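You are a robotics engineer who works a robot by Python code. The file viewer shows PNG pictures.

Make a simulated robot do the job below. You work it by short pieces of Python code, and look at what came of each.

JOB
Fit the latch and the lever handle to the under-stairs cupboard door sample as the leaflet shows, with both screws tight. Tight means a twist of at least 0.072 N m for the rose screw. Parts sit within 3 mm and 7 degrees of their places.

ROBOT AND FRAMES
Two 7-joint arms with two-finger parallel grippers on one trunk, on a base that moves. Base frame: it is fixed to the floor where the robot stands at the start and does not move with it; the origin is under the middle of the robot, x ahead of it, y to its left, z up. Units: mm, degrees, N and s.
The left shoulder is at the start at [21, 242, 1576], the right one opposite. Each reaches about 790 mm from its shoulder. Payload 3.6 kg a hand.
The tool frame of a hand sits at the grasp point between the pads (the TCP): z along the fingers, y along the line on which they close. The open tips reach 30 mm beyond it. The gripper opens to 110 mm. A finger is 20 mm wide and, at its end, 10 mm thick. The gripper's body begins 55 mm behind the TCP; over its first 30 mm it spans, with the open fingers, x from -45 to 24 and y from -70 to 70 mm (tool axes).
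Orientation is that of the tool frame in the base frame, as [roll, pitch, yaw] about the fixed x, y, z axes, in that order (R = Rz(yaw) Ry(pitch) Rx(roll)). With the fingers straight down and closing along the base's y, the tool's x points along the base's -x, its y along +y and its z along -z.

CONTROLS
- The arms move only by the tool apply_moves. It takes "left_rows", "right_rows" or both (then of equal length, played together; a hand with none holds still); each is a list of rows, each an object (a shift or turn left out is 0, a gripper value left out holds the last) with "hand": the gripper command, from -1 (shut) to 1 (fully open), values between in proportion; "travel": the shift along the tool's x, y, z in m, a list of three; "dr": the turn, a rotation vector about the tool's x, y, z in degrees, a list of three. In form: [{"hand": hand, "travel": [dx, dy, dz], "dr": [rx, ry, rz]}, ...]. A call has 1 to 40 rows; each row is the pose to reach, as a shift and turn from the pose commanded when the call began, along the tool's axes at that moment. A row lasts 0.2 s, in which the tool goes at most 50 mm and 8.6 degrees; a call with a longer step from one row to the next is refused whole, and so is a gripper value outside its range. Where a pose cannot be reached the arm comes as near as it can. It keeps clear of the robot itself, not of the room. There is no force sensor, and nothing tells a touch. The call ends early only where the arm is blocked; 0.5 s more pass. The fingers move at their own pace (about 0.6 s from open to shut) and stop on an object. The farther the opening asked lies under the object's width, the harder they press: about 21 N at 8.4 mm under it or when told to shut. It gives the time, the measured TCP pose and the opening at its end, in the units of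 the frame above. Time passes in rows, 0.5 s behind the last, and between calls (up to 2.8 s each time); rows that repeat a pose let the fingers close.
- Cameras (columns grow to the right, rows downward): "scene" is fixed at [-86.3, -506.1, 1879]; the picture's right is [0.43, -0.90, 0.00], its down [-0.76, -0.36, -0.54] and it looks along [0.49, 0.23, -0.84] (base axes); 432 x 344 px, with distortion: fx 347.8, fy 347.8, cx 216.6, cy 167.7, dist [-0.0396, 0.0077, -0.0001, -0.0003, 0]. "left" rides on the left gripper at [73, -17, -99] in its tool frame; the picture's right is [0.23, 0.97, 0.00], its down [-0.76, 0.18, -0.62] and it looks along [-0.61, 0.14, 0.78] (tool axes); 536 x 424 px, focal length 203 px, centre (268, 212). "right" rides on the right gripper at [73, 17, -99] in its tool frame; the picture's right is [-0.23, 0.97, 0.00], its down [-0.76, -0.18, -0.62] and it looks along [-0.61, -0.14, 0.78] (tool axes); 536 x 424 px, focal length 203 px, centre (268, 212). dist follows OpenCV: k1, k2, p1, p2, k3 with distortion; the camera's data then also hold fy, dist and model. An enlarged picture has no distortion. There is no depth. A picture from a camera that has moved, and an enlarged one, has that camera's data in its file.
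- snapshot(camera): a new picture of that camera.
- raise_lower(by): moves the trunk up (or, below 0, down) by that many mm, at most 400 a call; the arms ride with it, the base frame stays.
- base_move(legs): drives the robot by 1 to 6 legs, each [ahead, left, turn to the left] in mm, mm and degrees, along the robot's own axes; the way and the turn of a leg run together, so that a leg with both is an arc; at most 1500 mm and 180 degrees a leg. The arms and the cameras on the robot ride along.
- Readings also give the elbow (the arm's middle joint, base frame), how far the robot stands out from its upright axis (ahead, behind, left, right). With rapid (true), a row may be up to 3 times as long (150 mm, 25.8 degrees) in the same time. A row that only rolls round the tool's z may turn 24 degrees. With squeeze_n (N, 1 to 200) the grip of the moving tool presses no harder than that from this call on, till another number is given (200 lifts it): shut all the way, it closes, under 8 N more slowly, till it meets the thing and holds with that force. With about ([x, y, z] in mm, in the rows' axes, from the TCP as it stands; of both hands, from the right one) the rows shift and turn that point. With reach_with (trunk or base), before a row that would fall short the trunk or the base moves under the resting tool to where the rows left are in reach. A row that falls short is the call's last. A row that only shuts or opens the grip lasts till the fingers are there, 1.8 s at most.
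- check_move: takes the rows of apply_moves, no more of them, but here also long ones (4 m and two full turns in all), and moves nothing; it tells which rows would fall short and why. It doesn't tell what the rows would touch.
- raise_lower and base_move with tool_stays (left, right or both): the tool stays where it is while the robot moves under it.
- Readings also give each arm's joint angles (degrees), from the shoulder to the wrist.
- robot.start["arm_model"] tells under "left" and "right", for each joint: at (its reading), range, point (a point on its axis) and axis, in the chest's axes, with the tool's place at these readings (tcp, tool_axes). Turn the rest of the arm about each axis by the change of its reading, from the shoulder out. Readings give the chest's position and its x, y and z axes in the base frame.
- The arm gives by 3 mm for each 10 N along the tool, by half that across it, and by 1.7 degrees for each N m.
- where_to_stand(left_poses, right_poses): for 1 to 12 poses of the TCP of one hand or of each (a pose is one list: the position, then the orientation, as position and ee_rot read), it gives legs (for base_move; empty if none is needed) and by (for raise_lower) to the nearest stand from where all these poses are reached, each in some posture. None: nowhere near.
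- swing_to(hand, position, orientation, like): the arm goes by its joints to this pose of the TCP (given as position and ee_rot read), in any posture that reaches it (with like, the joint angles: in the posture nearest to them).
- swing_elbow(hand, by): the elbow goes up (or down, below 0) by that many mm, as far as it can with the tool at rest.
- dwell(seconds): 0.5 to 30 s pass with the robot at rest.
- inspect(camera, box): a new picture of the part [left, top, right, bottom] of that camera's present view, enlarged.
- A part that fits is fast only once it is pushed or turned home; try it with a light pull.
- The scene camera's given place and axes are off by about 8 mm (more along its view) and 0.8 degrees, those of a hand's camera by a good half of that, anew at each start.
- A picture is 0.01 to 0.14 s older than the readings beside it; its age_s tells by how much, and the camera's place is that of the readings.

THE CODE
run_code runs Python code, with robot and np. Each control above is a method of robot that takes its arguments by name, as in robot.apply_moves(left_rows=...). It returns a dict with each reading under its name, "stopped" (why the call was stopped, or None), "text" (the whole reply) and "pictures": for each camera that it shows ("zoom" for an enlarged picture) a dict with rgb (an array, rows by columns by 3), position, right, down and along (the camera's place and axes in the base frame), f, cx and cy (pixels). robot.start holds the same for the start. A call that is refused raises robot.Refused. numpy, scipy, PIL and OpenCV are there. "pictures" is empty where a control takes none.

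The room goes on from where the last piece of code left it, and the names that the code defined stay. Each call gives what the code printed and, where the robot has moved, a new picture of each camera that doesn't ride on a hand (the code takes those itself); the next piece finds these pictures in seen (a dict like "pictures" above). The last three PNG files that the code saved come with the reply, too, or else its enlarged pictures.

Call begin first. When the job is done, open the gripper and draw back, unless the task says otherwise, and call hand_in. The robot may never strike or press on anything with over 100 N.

Request:
begin()

```text
The code runs in /workdir/runs/start0.
time_s: 0.0
left_position: [339.6, 399.3, 1161.3]
left_ee_rot: [-180.0, 0.0, 180.0]
left_opening: 110.0
left_joint angles: [10.7, 59.6, -30.5, 102.8, 86.1, -97.3, 56.2]
left_elbow: [78.1, 504.5, 1413.1]
right_position: [346.4, -268.4, 1112.6]
right_ee_rot: [179.9, -0.1, 179.9]
right_opening: 110.2
right_joint angles: [2.4, -3.6, 8.0, 101.2, 42.6, -129.3, 37.8]
right_elbow: [62.3, -225.6, 1264.6]
trunk travel left (down, up): [-689.0, 74.0]
robot x, y, heading: [-0.4, -2.8, -0.2]
stands out: [405.0, 270.0, 580.0, 338.0]
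chest position: [2.0, -0.2, 1576.1]
chest axes: [[1.0, 0.0, -0.0017], [0.0, 1.0, -0.0001], [0.0017, 0.0001, 1.0]]
at 0 s; pictures: scene
```

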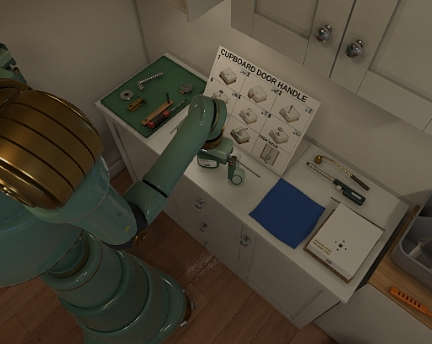

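```python
from PIL import Image
import numpy as np, json
print(robot.start.keys())
print({k:v for k,v in robot.start.items() if k not in ('pictures',)})
def save(p,name,scale=1):
    im=Image.fromarray(np.asarray(p['rgb']).astype(np.uint8))
    if scale!=1: im=im.resize((int(im.width*scale),int(im.height*scale)),Image.LANCZOS)
    im.save(name)
r=robot.inspect(camera='scene',box=[195,35,325,185]); print(r['text']); z=r['pictures']['zoom']; print(z['rgb'].shape,{k:v for k,v in z.items() if k!='rgb'}); save(z,'a.png')
r=robot.inspect(camera='scene',box=[90,45,215,145]); save(r['pictures']['zoom'],'b.png')
r=robot.inspect(camera='scene',box=[240,140,400,290]); save(r['pictures']['zoom'],'c.png')
```

```text
dict_keys(['stopped', 'text', 'time_s', 'left_position', 'left_ee_rot', 'left_opening', 'left_joint angles', 'left_elbow', 'right_position', 'right_ee_rot', 'right_opening', 'right_joint angles', 'right_elbow', 'trunk travel left (down, up)', 'robot x, y, heading', 'stands out', 'chest position', 'chest axes', 'pictures', 'arm_model'])
{'stopped': None, 'text': 'time_s: 0.0\nleft_position: [339.6, 399.3, 1161.3]\nleft_ee_rot: [-180.0, 0.0, 180.0]\nleft_opening: 110.0\nleft_joint angles: [10.7, 59.6, -30.5, 102.8, 86.1, -97.3, 56.2]\nleft_elbow: [78.1, 504.5, 1413.1]\nright_position: [346.4, -268.4, 1112.6]\nright_ee_rot: [179.9, -0.1, 179.9]\nright_opening: 110.2\nright_joint angles: [2.4, -3.6, 8.0, 101.2, 42.6, -129.3, 37.8]\nright_elbow: [62.3, -225.6, 1264.6]\ntrunk travel left (down, up): [-689.0, 74.0]\nrobot x, y, heading: [-0.4, -2.8, -0.2]\nstands out: [405.0, 270.0, 580.0, 338.0]\nchest position: [2.0, -0.2, 1576.1]\nchest axes: [[1.0, 0.0, -0.0017], [0.0, 1.0, -0.0001], [0.0017, 0.0001, 1.0]]', 'time_s': 0.0, 'left_position': [339.6, 399.3, 1161.3], 'left_ee_rot':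 [-180.0, 0.0, 180.0], 'left_opening': 110.0, 'left_joint angles': [10.7, 59.6, -30.5, 102.8, 86.1, -97.3, 56.2], 'left_elbow': [78.1, 504.5, 1413.1], 'right_position': [346.4, -268.4, 1112.6], 'right_ee_rot': [179.9, -0.1, 179.9], 'right_opening': 110.2, 'right_joint angles': [2.4, -3.6, 8.0, 101.2, 42.6, -129.3, 37.8], 'right_elbow': [62.3, -225.6, 1264.6], 'trunk travel left (down, up)': [-689.0, 74.0], 'robot x, y, heading': [-0.4, -2.8, -0.2], 'stands out': [405.0, 270.0, 580.0, 338.0], 'chest position': [2.0, -0.2, 1576.1], 'chest axes': [[1.0, 0.0, -0.0017], [0.0, 1.0, -0.0001], [0.0017, 0.0001, 1.0]], 'arm_model': {'left': {'at': [10.66, 59.62, -30.48, 102.79, 86.12, -97.31, 56.19], 'range': [[-66.0, 170.0], [-23.0, 147.0], [-147.0, 147.0], [2.0, 144.0], [-164.0, 164.0], [-164.0, 164.0], [-172.0, 172.0]], 'point': [[19.6, 173.5, 0.3], [19.6, 241.5, 0.3], [28.4, 322.3, -46.2], [75.9, 503.2, -162.6], [166.0, 485.4, -192.7], [339.2, 399.0, -222.8], [339.2, 399.0, -277.8]], 'axis': [[0.0, -1.0, -0.0001], [0.9827, 0.0, 0.1852], [-0.0937, -0.8628, 0.4969], [-0.3608, -0.4357, -0.8246], [-0.8841, 0.4412, 0.1538], [-0.7198, -0.4826, 0.499], [-0.0014, -0.0004, 1.0]], 'slides': [False, False, False, False, False, False, False], 'tcp': [339.4, 399.1, -412.8], 'tool_axes': [[-1.0, -0.0009, -0.0014], [-0.0009, 1.0, 0.0004], [0.0014, 0.0004, -1.0]]}, 'right': {'at': [2.41, -3.57, 8.02, 101.19, 42.61, -129.33, 37.79], 'range': [[-66.0, 170.0], [-23.0, 147.0], [-147.0, 147.0], [2.0, 144.0], [-164.0, 164.0], [-164.0, 164.0], [-172.0, 172.0]], 'point': [[19.6, -173.9, 0.2], [19.6, -241.9, 0.2], [23.6, -236.1, -93.1], [61.6, -226.5, -309.9], [157.2, -239.2, -317.4], [345.7, -268.4, -273.1], [345.8, -268.3, -328.1]], 'axis': [[0.0, -1.0, -0.0001], [-0.9991, 0.0, -0.0423], [0.0422, 0.0624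, -0.9972], [-0.1369, -0.9883, -0.0676], [0.9627, -0.1488, 0.2261], [0.5311, -0.6843, -0.4997], [0.0011, 0.0001, -1.0]], 'slides': [False, False, False, False, False, False, False], 'tcp': [345.9, -268.3, -463.1], 'tool_axes': [[-1.0, 0.0, -0.0011], [0.0, 1.0, 0.0001], [0.0011, 0.0001, -1.0]]}}}
2.27 times; it has an f, cx and cy of its own
(343, 432, 3) {'position': array([ -86.3, -506.1, 1879. ]), 'right': array([ 0.4271, -0.9042,  0.    ]), 'down': array([-0.759 , -0.3585, -0.5435]), 'along': array([ 0.4914,  0.2321, -0.8394]), 'f': 788.4, 'cx': 116.4, 'cy': 303.6, 'age_s': 0.06}
at 0 s; pictures: a.png, b.png, c.png
```

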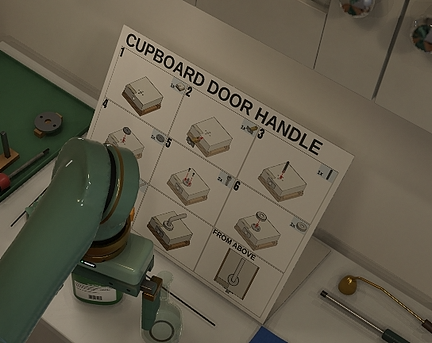

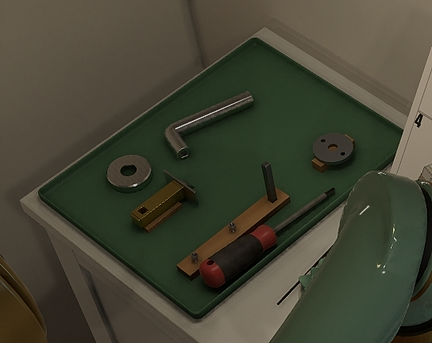

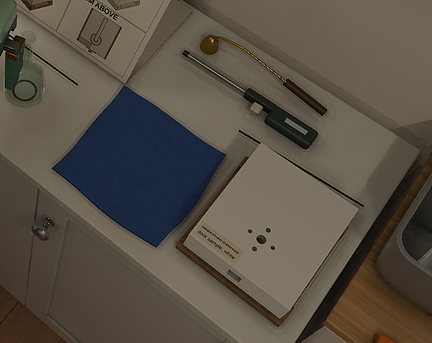

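```python
r=robot.snapshot(camera='left'); L=r['pictures']['left']; save(L,'a.png',1.5); print({k:v for k,v in L.items() if k!='rgb'})
r=robot.snapshot(camera='right'); Rr=r['pictures']['right']; save(Rr,'b.png',1.5); print({k:v for k,v in Rr.items() if k!='rgb'})
print(r['text'])
r=robot.inspect(camera='scene',box=[210,45,310,125]); save(r['pictures']['zoom'],'c.png',2)
```

```text
{'position': array([ 267.6,  382.8, 1260.2]), 'right': array([-0.2269,  0.974 ,  0.0016]), 'down': array([0.762 , 0.1765, 0.6231]), 'along': array([ 0.6066,  0.1427, -0.7822]), 'f': 202.7, 'cx': 268.0, 'cy': 212.0, 'age_s': 0.024}
{'position': array([ 273.4, -251.7, 1210.5]), 'right': array([ 2.277e-01,  9.737e-01, -8.000e-04]), 'down': array([ 0.7625, -0.1778,  0.6221]), 'along': array([ 0.6055, -0.1423, -0.783 ]), 'f': 202.7, 'cx': 268.0, 'cy': 212.0, 'age_s': 0.027}
taken
at 0 s; pictures: a.png, b.png, c.png
```

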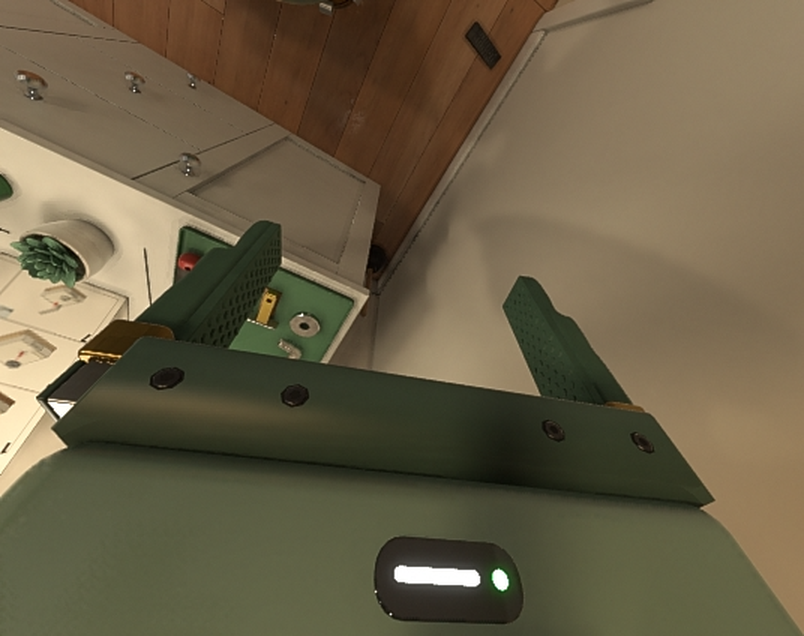

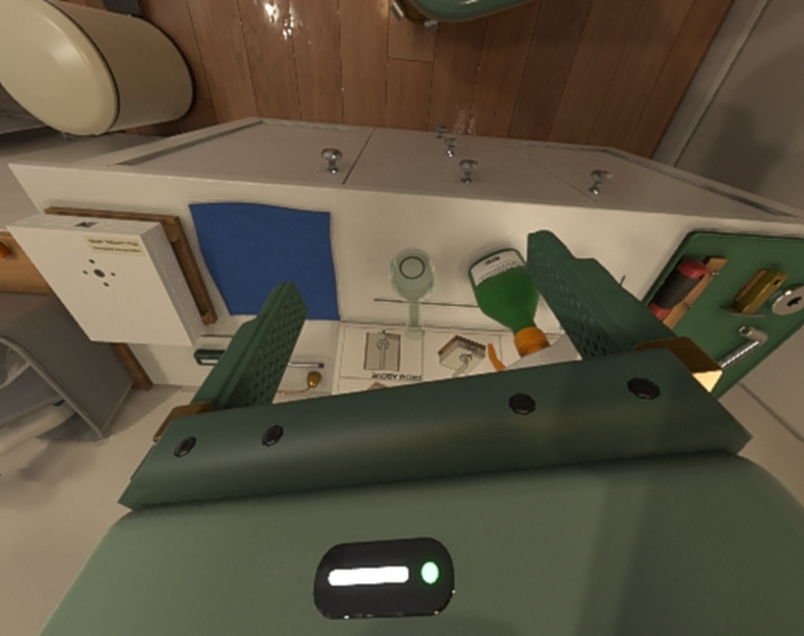

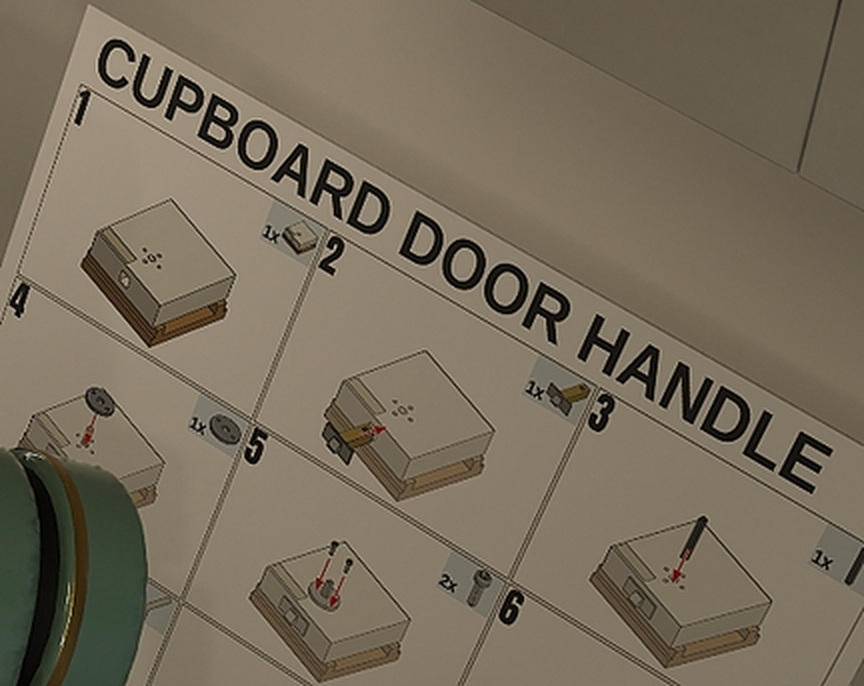

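```python
import cv2
from scipy.spatial.transform import Rotation as Rot
np.set_printoptions(precision=2,suppress=True)
def ray(p,u,v):
    if 'dist' in p and p['dist'] is not None:
        K=np.array([[p['f'],0,p['cx']],[0,p.get('fy',p['f']),p['cy']],[0,0,1.]])
        x,y=cv2.undistortPoints(np.array([[[u,v]]],float),K,np.array(p['dist'],float))[0,0]
    else:
        x=(u-p['cx'])/p['f']; y=(v-p['cy'])/p['f']
    d=np.array(p['along'])+x*np.array(p['right'])+y*np.array(p['down'])
    return np.array(p['position'],float), d/np.linalg.norm(d)
def onz(p,u,v,z):
    o,d=ray(p,u,v); return o+d*(z-o[2])/d[2]
def tri(obs):
    A=np.zeros((3,3));b=np.zeros(3);rs=[]
    for p,u,v in obs:
        o,d=ray(p,u,v);M=np.eye(3)-np.outer(d,d);A+=M;b+=M@o;rs.append((o,d))
    X=np.linalg.solve(A,b)
    return X,[round(float(np.linalg.norm(np.cross(X-o,d))),2) for o,d in rs]
def proj(p,X):
    q=np.array(X,float)-p['position']; z=q@np.array(p['along'])
    return np.array([p['cx']+p['f']*(q@np.array(p['right']))/z, p['cy']+p['f']*(q@np.array(p['down']))/z])
S0=robot.start['pictures']['scene']; print({k:v for k,v in S0.items() if k!='rgb'})
# blue cloth corners
print(tri([(S0,249,214),(Rr,329/1.5,211/1.5)]))
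print(tri([(S0,294,249),(Rr,189/1.5,204/1.5)]))
print(tri([(S0,341,245),(Rr,98/1.5,272/1.5)]))
print(tri([(S0,95,102),(L,370/1.5,292/1.5)]))
print(tri([(S0,127,95),(L,305/1.5,324/1.5)]))
r=robot.inspect(camera='scene',box=[250,80,322,137]); save(r['pictures']['zoom'],'a.png',2)
r=robot.inspect(camera='scene',box=[225,118,297,175]); save(r['pictures']['zoom'],'b.png',2)
r=robot.inspect(camera='scene',box=[212,55,284,112]); save(r['pictures']['zoom'],'c.png',2)
```

```text
{'position': array([ -86.3, -506.1, 1879. ]), 'right': array([ 0.43, -0.9 ,  0.  ]), 'down': array([-0.76, -0.36, -0.54]), 'along': array([ 0.49,  0.23, -0.84]), 'f': 347.8, 'cx': 216.6, 'cy': 167.7, 'fy': 347.8, 'dist': array([-0.04,  0.01, -0.  , -0.  ,  0.  ]), 'model': 'radial', 'age_s': 0.06}
(array([ 400.43, -383.84,  813.08]), [15.7, 15.7])
(array([ 350.62, -560.75,  808.7 ]), [15.05, 15.05])
(array([ 392.13, -683.93,  872.94]), [17.43, 17.43])
(array([607.65, 397.53, 791.79]), [19.19, 19.19])
(array([695.17, 285.65, 806.45]), [14.08, 14.08])
at 0 s; pictures: a.png, b.png, c.png
```

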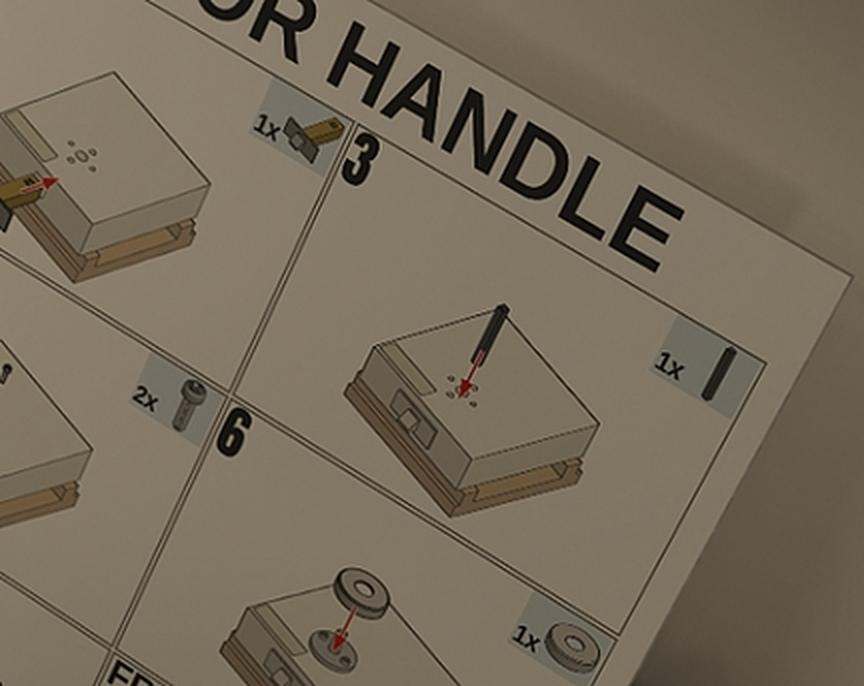

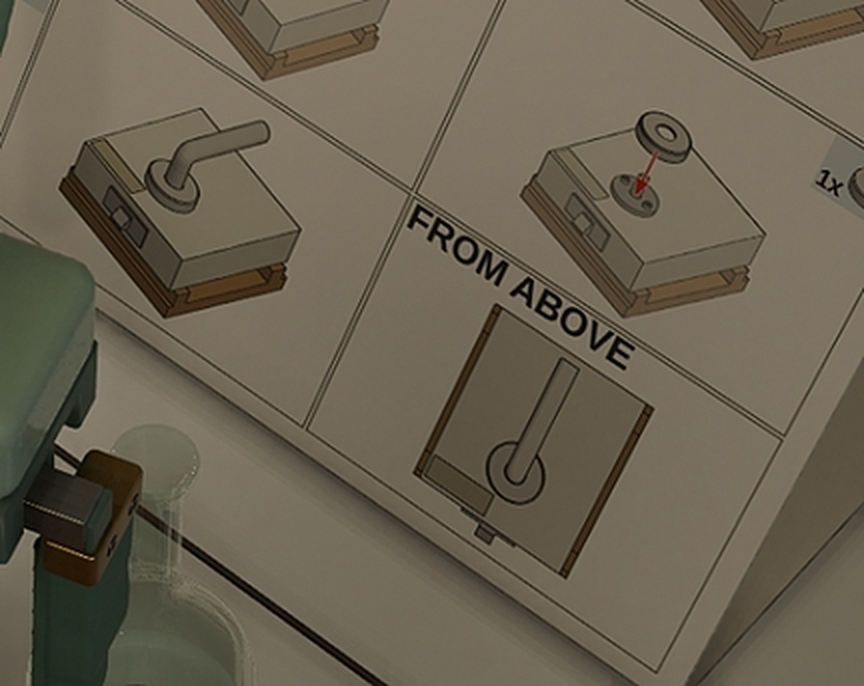

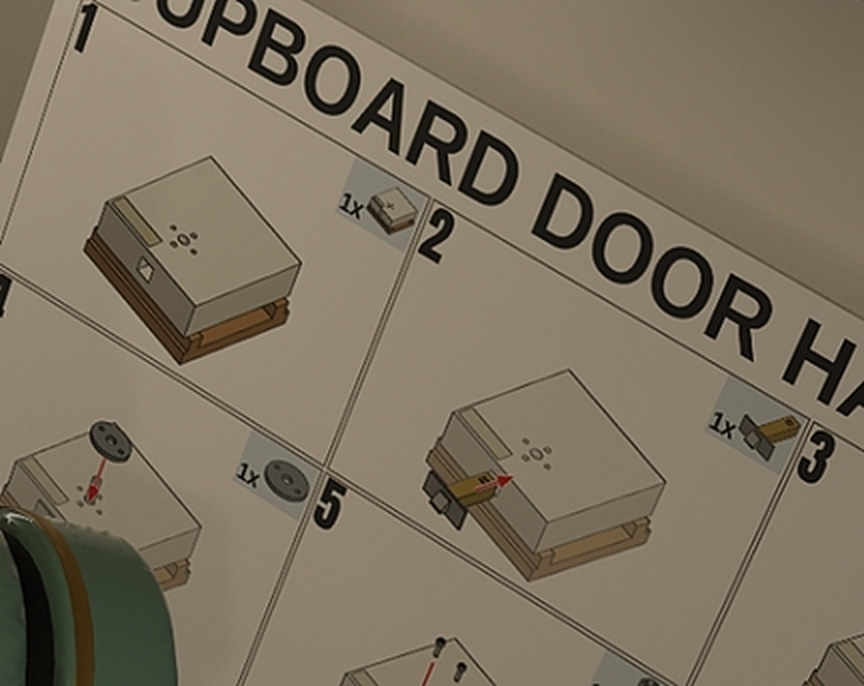

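```python
import time
st=dict(robot.start)
def upd(r):
    global st
    for k,v in r.items():
        if k not in('pictures',): st[k]=v
    if r.get('stopped'): print('STOPPED:',r['stopped'])
    return r
def Rm(e): return Rot.from_euler('xyz',e,degrees=True).as_matrix()
def eul(R): return Rot.from_matrix(R).as_euler('xyz',degrees=True)
def pose(h): return np.array(st[h+'_position'],float),Rm(st[h+'_ee_rot'])
def Rz(a): return Rot.from_euler('z',a,degrees=True).as_matrix()
def Ry(a): return Rot.from_euler('y',a,degrees=True).as_matrix()
def Rx(a): return Rot.from_euler('x',a,degrees=True).as_matrix()
D0=np.diag([-1.,1,-1])
def down(yaw,tilt=0):
    # fingers down, camera behind; yaw about z; tilt>0 : fingers point forward
    return Rz(yaw)@Ry(-tilt)@D0
def mkrows(h,wps,step=30,dstep=6,grip=None,hold=0):
    p0,R0=pose(h); rows=[]; pc,Rc=p0,R0
    for p,R in wps:
        p=np.array(p,float) if p is not None else pc
        R=Rc if R is None else R
        rv=Rot.from_matrix(Rc.T@R).as_rotvec()
        n=max(1,int(np.ceil(max(np.linalg.norm(p-pc)/step,np.degrees(np.linalg.norm(rv))/dstep))))
        for i in range(1,n+1):
            pi=pc+(p-pc)*i/n; Ri=Rc@Rot.from_rotvec(rv*i/n).as_matrix()
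            row={'travel':[float(x) for x in R0.T@(pi-p0)/1000],'dr':[float(x) for x in np.degrees(Rot.from_matrix(R0.T@Ri).as_rotvec())]}
            if grip is not None: row['hand']=float(grip)
            rows.append(row)
        pc,Rc=p,R
    rows+= [dict(rows[-1]) for _ in range(hold)]
    return rows
def show(h):
    print(h,'t=%.0f'%st['time_s'],st[h+'_position'],st[h+'_ee_rot'],'open',st[h+'_opening'],'J',st[h+'_joint angles'],'elb',st[h+'_elbow'])
def mv(h,p=None,R=None,wps=None,step=30,dstep=6,grip=None,hold=0,quiet=False,**kw):
    rows=mkrows(h,wps or [(p,R)],step,dstep,grip,hold)
    assert len(rows)<=40,len(rows)
    r=upd(robot.apply_moves(**{h+'_rows':rows},**kw))
    if not quiet: show(h)
    return r
def chk(h,p=None,R=None,wps=None):
    rows=mkrows(h,wps or [(p,R)],45,8)
    r=robot.check_move(**{h+'_rows':rows}); print(r['text']); return r
def snap(c,name=None,scale=1.5):
    p=robot.snapshot(camera=c)['pictures'][c]
    if c!='scene': p['tcp'],p['R']=pose(c); p['cam']=c
    if name: save(p,name,scale)
    return p
def zoom(c,box,name=None,scale=1.5):
    p=robot.inspect(camera=c,box=[int(round(b)) for b in box])['pictures']['zoom']
    if c!='scene': p['tcp'],p['R']=pose(c); p['cam']=c
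    if name: save(p,name,scale)
    return p
chk('right',wps=[([330,-300,1170],None),([330,-620,1150],down(-15))])
```

```text
every row is in reach
at 0 s; pictures: scene
```

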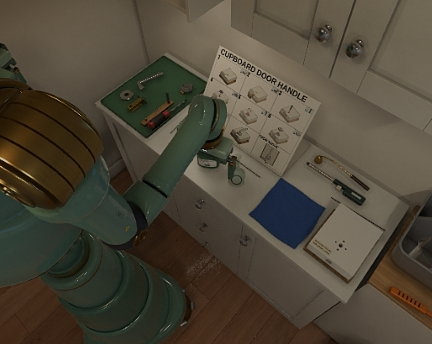

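```python
for uv in [(95,102),(165,53),(420,206),(344,303)]: print(uv,onz(S0,*uv,810))
for z in [1300,1350,1400,1450,1500]:
    print(z,onz(S0,232,26,z),onz(S0,431,127,z))
zoom('scene',[216,0,432,172],'a.png',2)
zoom('scene',[100,0,316,172],'b.png',2)
zoom('scene',[216,172,432,344],'c.png',2)
```

```text
(95, 102) [618.62 391.6  810.  ]
(165, 53) [1015.13  281.43  810.  ]
(420, 206) [ 697.46 -914.91  810.  ]
(344, 303) [ 269.98 -753.75  810.  ]
1300 [ 685.36 -187.97 1300.  ] [ 548.07 -723.85 1300.  ]
1350 [ 618.72 -215.44 1350.  ] [ 493.29 -705.05 1350.  ]
1400 [ 552.08 -242.91 1400.  ] [ 438.51 -686.24 1400.  ]
1450 [ 485.44 -270.38 1450.  ] [ 383.73 -667.44 1450.  ]
1500 [ 418.81 -297.86 1500.  ] [ 328.95 -648.63 1500.  ]
at 0 s; pictures: a.png, b.png, c.png
```

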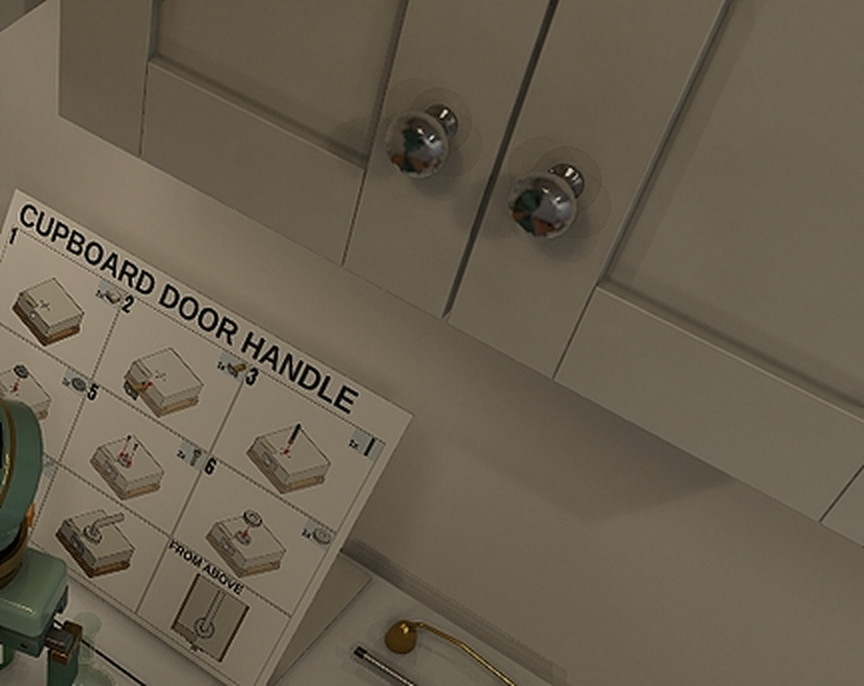

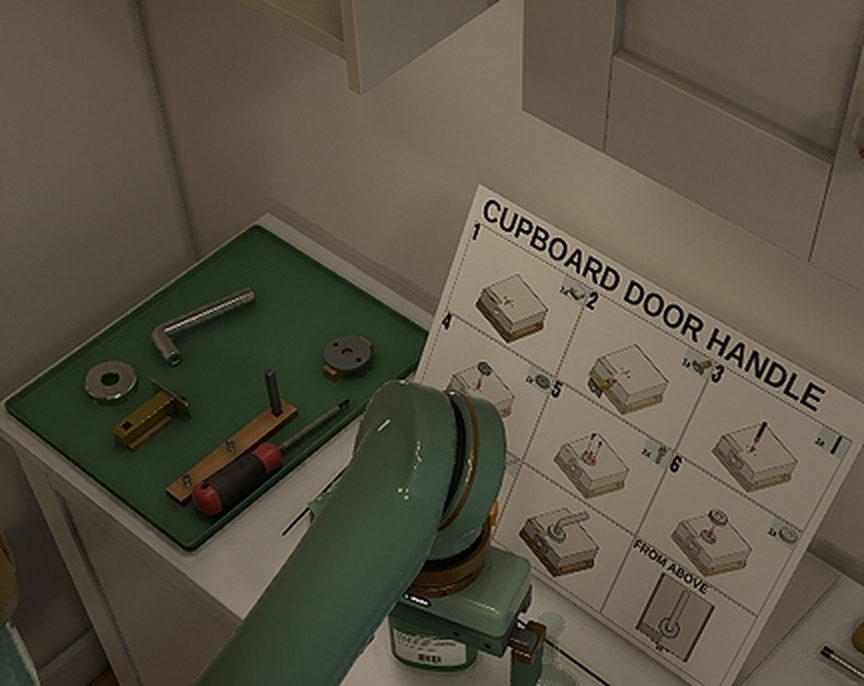

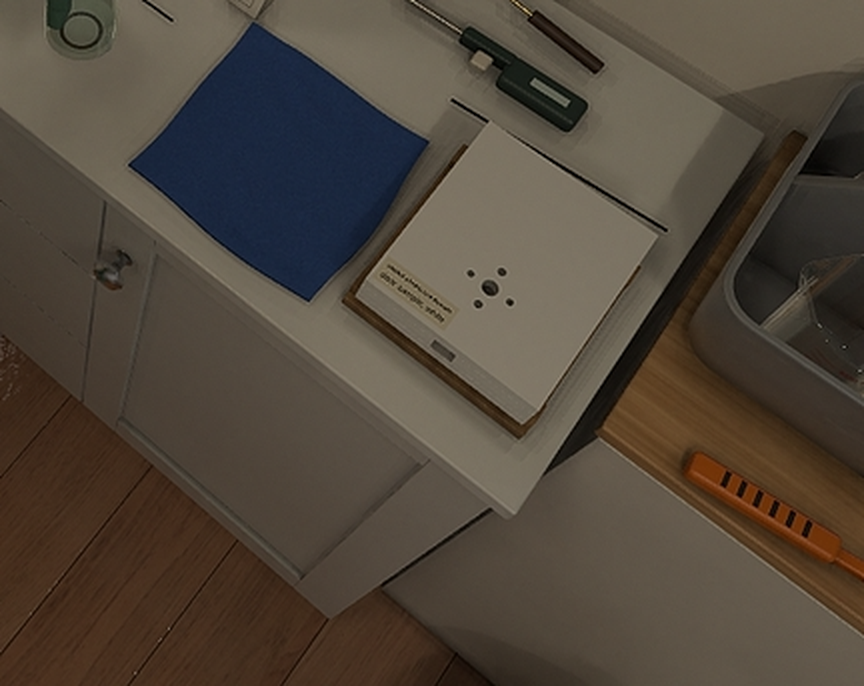

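```python
mv('right',[270,-560,1112],down(-17))
R1=snap('right','a.png')
zoom('scene',[180,75,280,155],'b.png',2)
zoom('scene',[160,110,260,190],'c.png',2)
```

```text
right t=3 [270.3, -558.2, 1112.1] [-179.9, 0.1, 163.0] open 110.2 J [0.9, 21.8, 38.0, 83.2, 57.5, -120.1, 19.9] elb [48.5, -373.3, 1298.4]
at 3 s; pictures: scene, a.png, b.png, c.png
```

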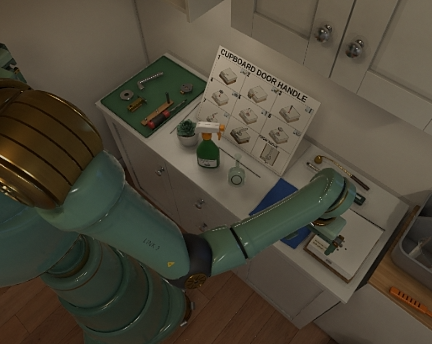

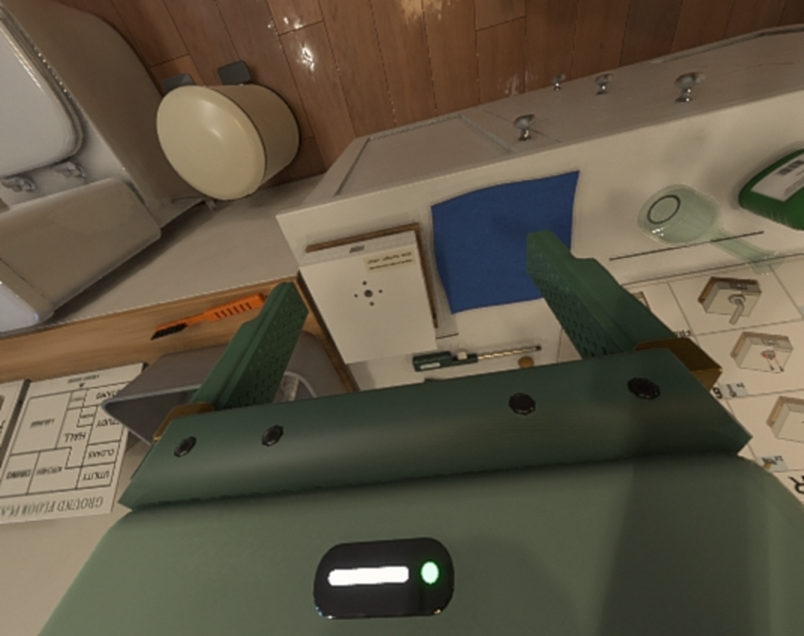

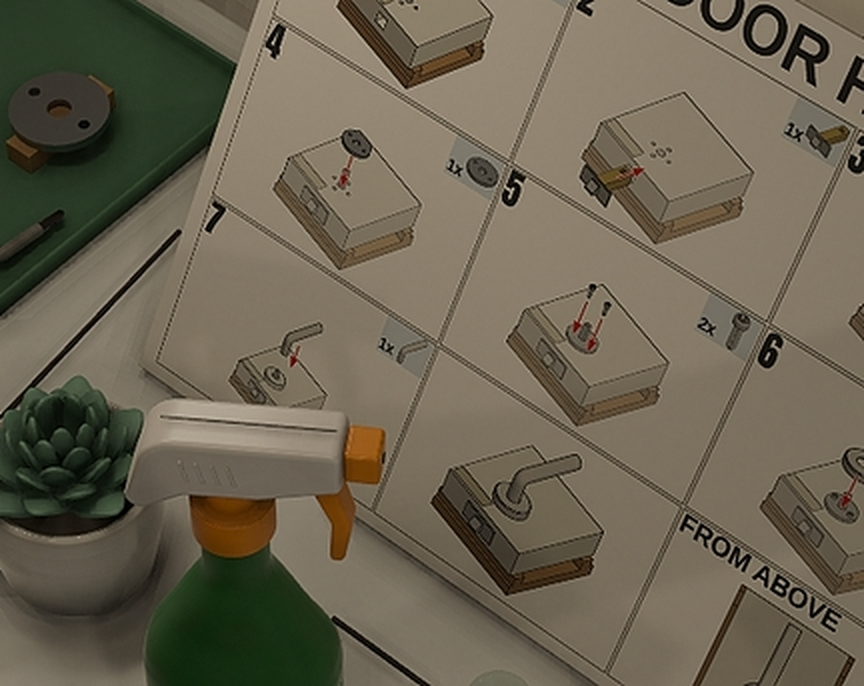

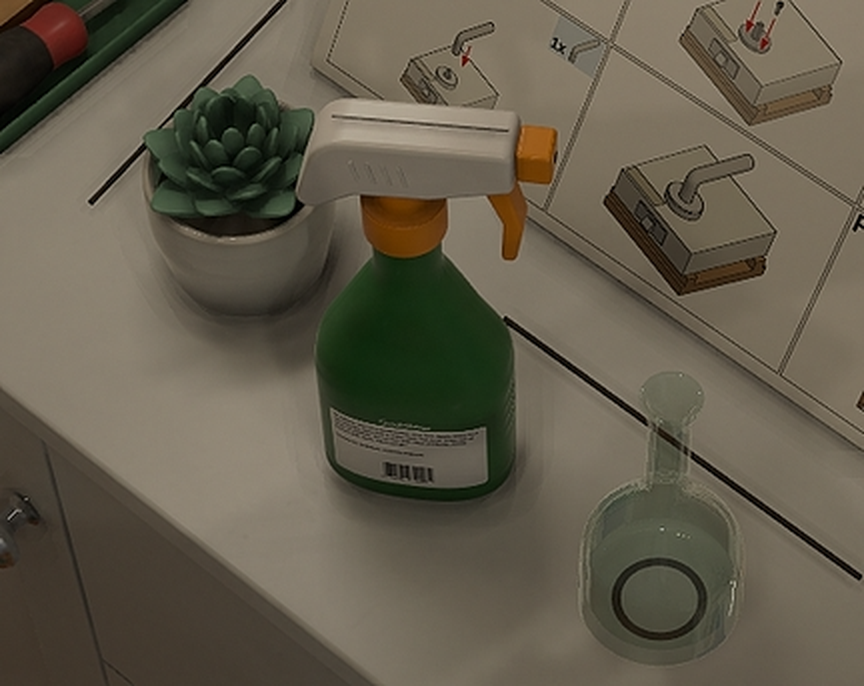

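```python
Z1=zoom('scene',[112,75,184,132],'a.png',2)
Z2=zoom('scene',[140,75,212,132],'b.png',2)
Z3=zoom('right',[185,135,310,250],'c.png',1.5)
print(Z3['rgb'].shape,Z3['f'])
print('bin',onz(R1,270/1.5,130/1.5,0),onz(R1,235/1.5,70/1.5,0),onz(R1,212/1.5,140/1.5,400))
print(tri([(Rr,98/1.5,272/1.5),(R1,369/1.5,293/1.5)]))
print(tri([(Rr,329/1.5,211/1.5),(R1,578/1.5,171/1.5)]))
print(tri([(Rr,10/1.5,165/1.5),(R1,277/1.5,215/1.5)]))
```

```text
(424, 536, 3) 747.4
bin [ 104.76 -986.87    0.  ] [ -65.28 -963.79    0.  ] [  85.26 -964.6   400.  ]
(array([ 376.59, -671.83,  874.16]), [2.5, 2.5])
(array([ 391.06, -380.07,  803.59]), [2.9, 2.9])
(array([ 247.74, -743.44,  799.49]), [1.38, 1.38])
at 3 s; pictures: a.png, b.png, c.png
```

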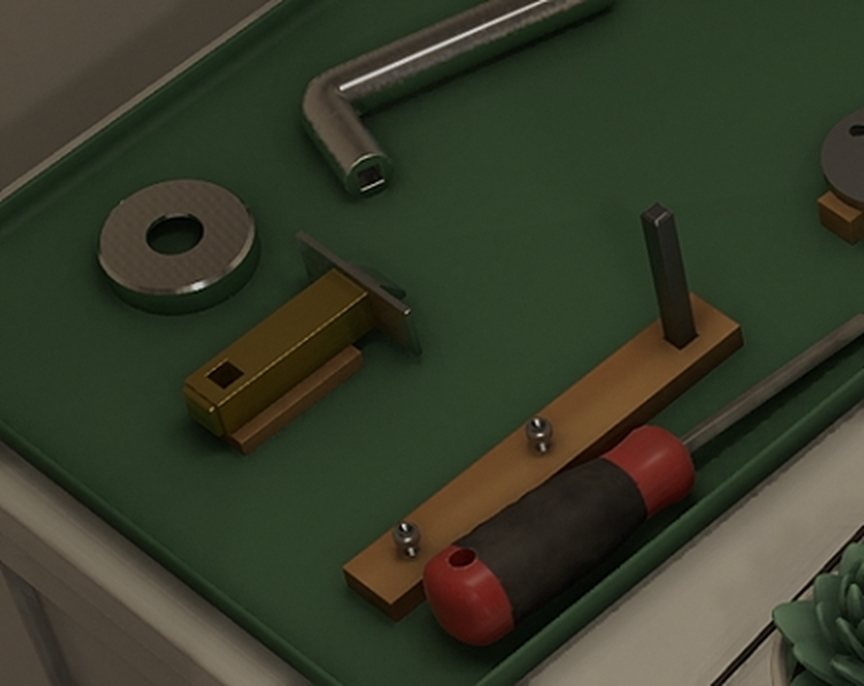

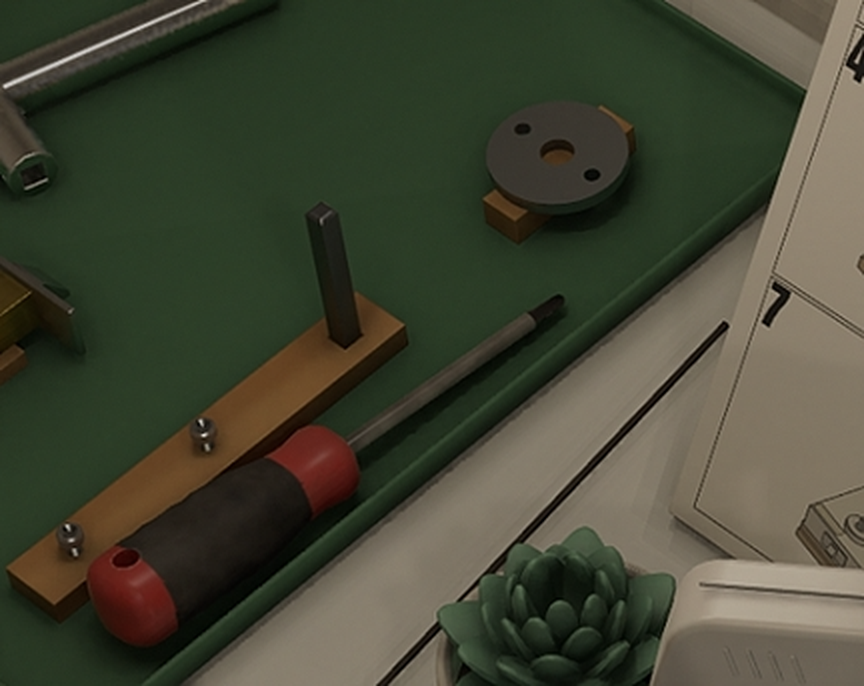

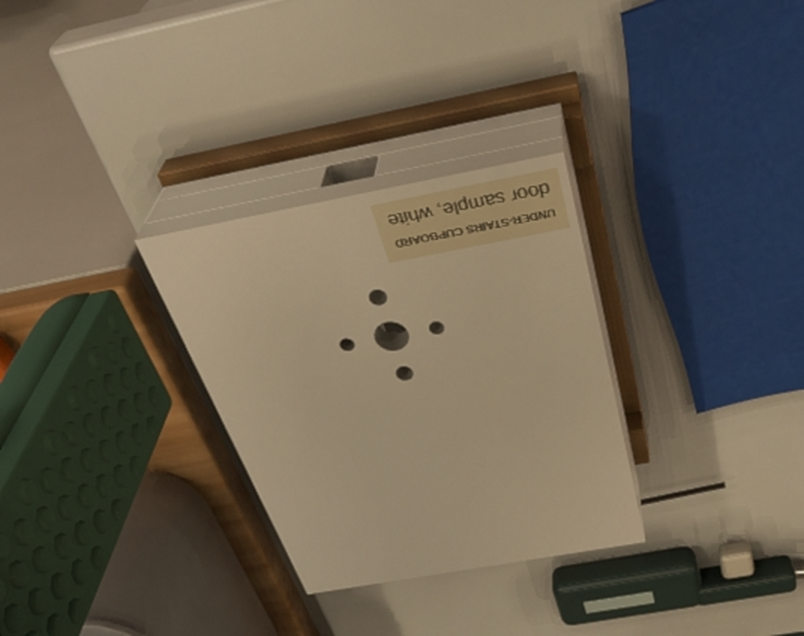

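```python
YAW=-17.
C=Rz(YAW)
def uv(p): return C.T@np.array(p,float)
def W(u,v,z): return C@np.array([u,v,z],float)
for q in [(390,268),(535,35)]: print('wall',uv(onz(L,q[0]/1.5,q[1]/1.5,0)))
print('corner',uv(onz(L,370/1.5,292/1.5,800)),uv(onz(S0,95,102,800)))
print('cover',uv(onz(L,305/1.5,324/1.5,812)),uv(onz(Z1,176/2,236/2,812)))
for n,p,q,zz in [('latch',Z1,(290,330),825),('spindle',Z1,(680,340),812),('s1',Z1,(405,538),822),('s2',Z1,(538,435),822),('lever',Z1,(370,175),812),('rose',Z2,(557,152),820),('sdend',Z2,(110,620),815),('sdtip',Z2,(562,300),810)]:
    print(n,uv(onz(p,q[0]/2,q[1]/2,zz)))
print('door',uv([376.6,-671.8,874]),uv([247.7,-743.4,800]))
print('spray top',uv(onz(S0,207,163,800)),'flask',uv(onz(S0,236,179,800)),'plant',uv(onz(S0,188,140,800)))
e=[float(x) for x in eul(down(YAW))]
print(robot.where_to_stand(left_poses=[list(map(float,W(560,400,830)))+e,list(map(float,W(780,300,830)))+e,list(map(float,W(700,480,830)))+e,list(map(float,W(560,400,1000)))+e])['text'])
print(robot.where_to_stand(left_poses=[list(map(float,W(556,-530,880)))+e,list(map(float,W(440,-530,850)))+e,list(map(float,W(556,-530,1050)))+e])['text'])
print(robot.where_to_stand(right_poses=[list(map(float,W(556,-530,880)))+e,list(map(float,W(440,-530,850)))+e,list(map(float,W(556,-530,1050)))+e])['text'])
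```

```text
wall [780.45 750.96   0.  ]
wall [-144.19  747.71    0.  ]
corner [437.67 548.55 800.  ] [480.95 565.32 800.  ]
cover [558.09 470.81 812.  ] [593.24 487.91 812.  ]
latch [584.41 411.79 825.  ]
spindle [679.32 318.78 812.  ]
s1 [549.99 313.73 822.  ]
s2 [610.91 314.87 822.  ]
lever [659.72 459.82 812.  ]
rose [788.09 322.31 820.  ]
sdend [538.69 282.17 815.  ]
sdtip [744.57 277.36 810.  ]
door [ 556.56 -532.34  874.  ] [ 454.23 -638.5   800.  ]
spray top [573.64   1.31 800.  ] flask [ 593.48 -123.98  800.  ] plant [602.44 129.82 800.  ]
legs: [[150.0, 0.0, 0.0], [0.0, 0.0, -15.0]]
by: -600.0
legs: [[0.0, -600.0, 0.0]]
by: -300.0
legs: [[75.0, -75.0, 0.0]]
by: -300.0
at 3 s; pictures: scene
```

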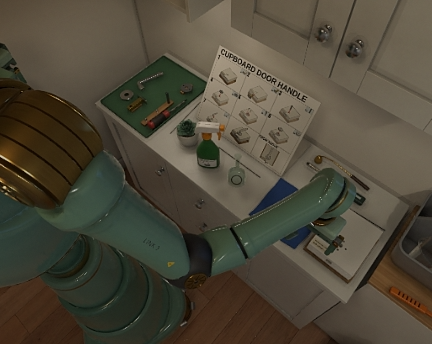

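```python
print(uv(onz(S0,193,308,100)),uv(onz(S0,193,308,200)))
mv('right',[280,-380,1130],down(0))
mv('left',[300,330,1150],down(0))
r=upd(robot.raise_lower(by=-300,tool_stays='both')); print(r['text'])
```

```text
[ 239.93 -195.74  100.  ] [ 230.12 -213.36  200.  ]
right t=5 [280.4, -381.3, 1129.9] [180.0, 0.0, -180.0] open 110.2 J [-5.2, 3.4, 24.0, 110.6, 56.8, -136.4, 29.3] elb [19.7, -274.6, 1263.6]
left t=6 [301.1, 329.7, 1151.3] [179.9, 0.1, -179.9] open 110.0 J [7.9, 56.8, -35.9, 114.1, 79.8, -99.9, 70.6] elb [69.5, 492.1, 1391.6]
time_s: 7.1
left_position: [301.1, 329.8, 1151.0]
left_ee_rot: [-180.0, 0.0, -179.9]
left_opening: 110.0
left_joint angles: [10.5, 60.9, -34.4, 120.2, 87.6, -105.4, 76.0]
left_elbow: [77.1, 507.3, 1372.4]
right_position: [281.3, -381.7, 1131.4]
right_ee_rot: [180.0, 0.0, -180.0]
right_opening: 110.2
right_joint angles: [0.1, -2.2, 29.7, 117.4, 65.9, -157.1, 37.3]
right_elbow: [45.4, -244.8, 1218.2]
right hand out of reach, approached as far as the arm can: row 1
trunk travel left (down, up): [-644.0, 119.0]
robot x, y, heading: [-0.4, -2.8, -0.2]
stands out: [354.0, 270.0, 584.0, 452.0]
chest position: [1.6, -0.4, 1532.0]
chest axes: [[1.0, 0.0, -0.0033], [0.0, 1.0, 0.0001], [0.0033, -0.0001, 1.0]]
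at 7 s; pictures: scene
```

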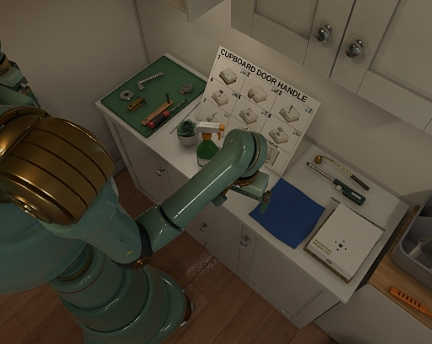

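```python
AM=robot.start['arm_model']
def fk(h,q,chest=None,cax=None,pts=False):
    m=AM[h]; T=np.eye(4); P=[]
    for i in range(7):
        a=np.array(m['axis'][i]);a/=np.linalg.norm(a);p=np.array(m['point'][i])
        P.append((T@np.append(p,1))[:3])
        R=Rot.from_rotvec(a*np.radians(q[i]-m['at'][i])).as_matrix()
        A=np.eye(4);A[:3,:3]=R;A[:3,3]=p-R@p; T=T@A
    chest=np.array(st['chest position'] if chest is None else chest,float); cax=np.array(st['chest axes']).T if cax is None else cax
    p=chest+cax@(T@np.append(m['tcp'],1))[:3]; R=cax@T[:3,:3]@np.array(m['tool_axes']).T
    if pts: return p,R,[chest+cax@x for x in P]
    return p,R
for h in ('left','right'):
    p,R=fk(h,st[h+'_joint angles']); print(p,eul(R),st[h+'_position'])
r=upd(robot.swing_elbow(hand='right',by=150)); show('right')
r=upd(robot.raise_lower(by=-120,tool_stays='both')); print(r['text'])
```

```text
[ 301.27  328.69 1151.33] [-179.97   -0.05 -179.96] [301.1, 329.8, 1151.0]
[ 280.31 -382.05 1130.93] [-179.99    0.09 -179.98] [281.3, -381.7, 1131.4]
right t=9 [281.7, -381.3, 1131.8] [-179.9, 0.0, -180.0] open 110.2 J [-9.0, 59.2, -13.8, 117.6, 84.1, -103.0, 62.7] elb [20.5, -505.4, 1368.3]
time_s: 11.4
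left_position: [301.8, 329.7, 1150.4]
left_ee_rot: [-180.0, 0.0, -179.9]
left_opening: 110.0
left_joint angles: [25.7, 71.6, -32.9, 132.5, 112.9, -118.4, 90.5]
left_elbow: [100.2, 531.4, 1319.2]
right_position: [279.5, -381.1, 1131.5]
right_ee_rot: [180.0, 0.0, -180.0]
right_opening: 110.2
right_joint angles: [-10.2, 78.5, -2.5, 130.9, 105.5, -105.2, 73.7]
right_elbow: [41.3, -545.6, 1349.0]
trunk travel left (down, up): [-524.0, 239.0]
robot x, y, heading: [-0.4, -2.8, -0.2]
stands out: [355.0, 270.0, 607.0, 620.0]
chest position: [7.4, -0.1, 1413.9]
chest axes: [[0.9998, 0.0, -0.0204], [0.0, 1.0, 0.0], [0.0204, 0.0, 0.9998]]
at 11 s; pictures: scene
```

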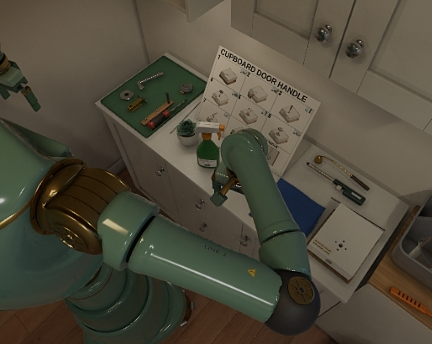

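```python
def base(): 
    x,y,h=st['robot x, y, heading']; q=uv([x,y,0]); return q[0],q[1],h
def goto(u,v,hd=YAW,**kw):
    x,y,h=st['robot x, y, heading']; legs=[]
    if abs(hd-h)>0.7: legs.append([0,0,float(hd-h)]); h=hd
    d=Rz(h).T@(W(u,v,0)-np.array([x,y,0]))
    legs.append([float(d[0]),float(d[1]),0])
    r=upd(robot.base_move(legs=legs,**kw)); print('base',np.array(base()),'stands out',st['stands out']); return r
r=goto(90,40)
r=upd(robot.raise_lower(by=-100)); print(r['text'])
print(uv(st['left_position']),uv(st['right_position']))
```

```text
base [ 87.2   40.05 -16.9 ] stands out [355.0, 317.0, 607.0, 621.0]
time_s: 16.3
left_position: [478.8, 246.3, 1050.3]
left_ee_rot: [179.9, 0.0, 163.3]
left_opening: 110.0
left_joint angles: [40.8, 78.6, -49.7, 135.2, 109.5, -107.2, 87.6]
left_elbow: [357.9, 505.0, 1257.6]
right_position: [255.8, -429.3, 1031.4]
right_ee_rot: [179.9, 0.1, 163.3]
right_opening: 110.2
right_joint angles: [1.0, 93.0, -20.0, 133.5, 101.1, -85.2, 69.9]
right_elbow: [2.2, -531.5, 1318.0]
trunk travel left (down, up): [-426.0, 337.0]
robot x, y, heading: [95.1, 12.8, -16.9]
stands out: [355.0, 317.0, 613.0, 622.0]
chest position: [117.0, 10.7, 1313.1]
chest axes: [[0.9562, -0.2869, -0.0582], [0.2874, 0.9578, 0.0], [0.0557, -0.0167, 0.9983]]
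[ 385.87  375.53 1050.3 ] [ 370.14 -335.75 1031.4 ]
at 16 s; pictures: scene
```

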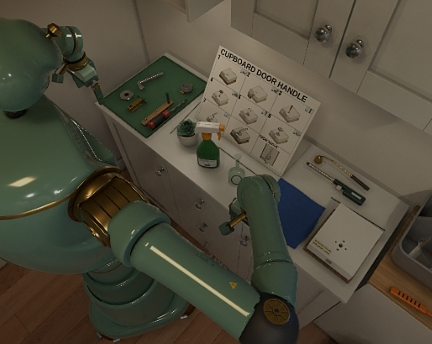

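```python
mv('left',W(620,390,1000),down(YAW))
L1=snap('left','a.png')
```

```text
left t=19 [705.7, 190.2, 1000.4] [179.9, -0.1, 163.3] open 110.0 J [58.4, 40.4, -51.5, 72.5, 99.9, -116.2, 60.8] elb [463.2, 351.3, 1182.6]
at 19 s; pictures: scene, a.png
```

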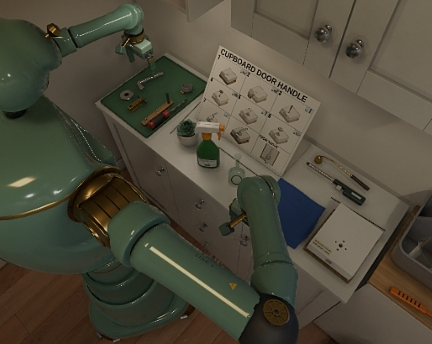

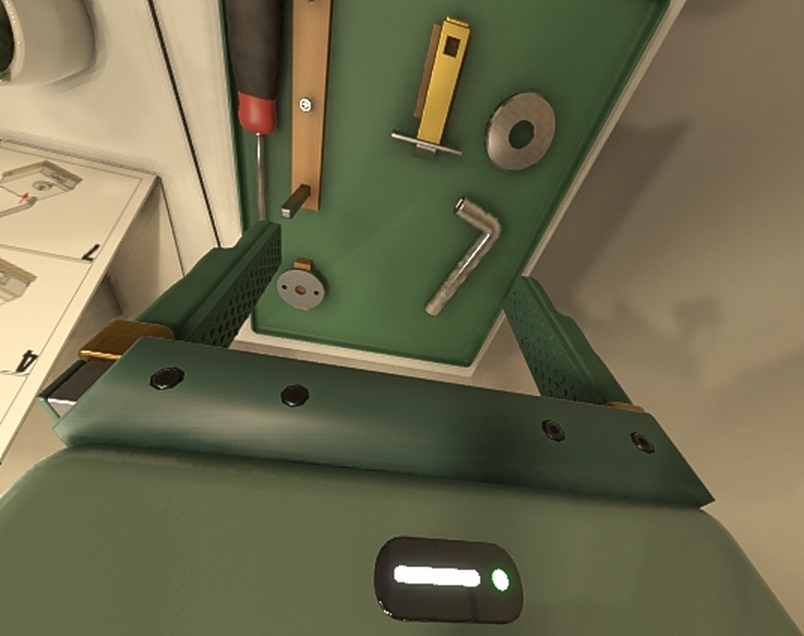

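```python
t0=time.time()
a=zoom('left',[225,0,365,115],'a.png'); 
b=zoom('left',[160,35,250,106],'b.png'); 
c=zoom('left',[156,130,270,220],'c.png'); 
print(time.time()-t0, {k:v for k,v in b.items() if k!='rgb'})
```

```text
3.3813483715057373 {'position': array([ 632.2,  193.5, 1098.6]), 'right': array([0.06, 1.  , 0.  ]), 'down': array([ 0.78, -0.05,  0.62]), 'along': array([ 0.62, -0.04, -0.78]), 'f': 1207.3, 'cx': 643.2, 'cy': 1054.7, 'age_s': 0.02, 'tcp': array([ 705.7,  190.2, 1000.4]), 'R': array([[-0.96,  0.29, -0.  ],
       [ 0.29,  0.96,  0.  ],
       [ 0.  ,  0.  , -1.  ]]), 'cam': 'left'}
at 19 s; pictures: a.png, b.png, c.png
```

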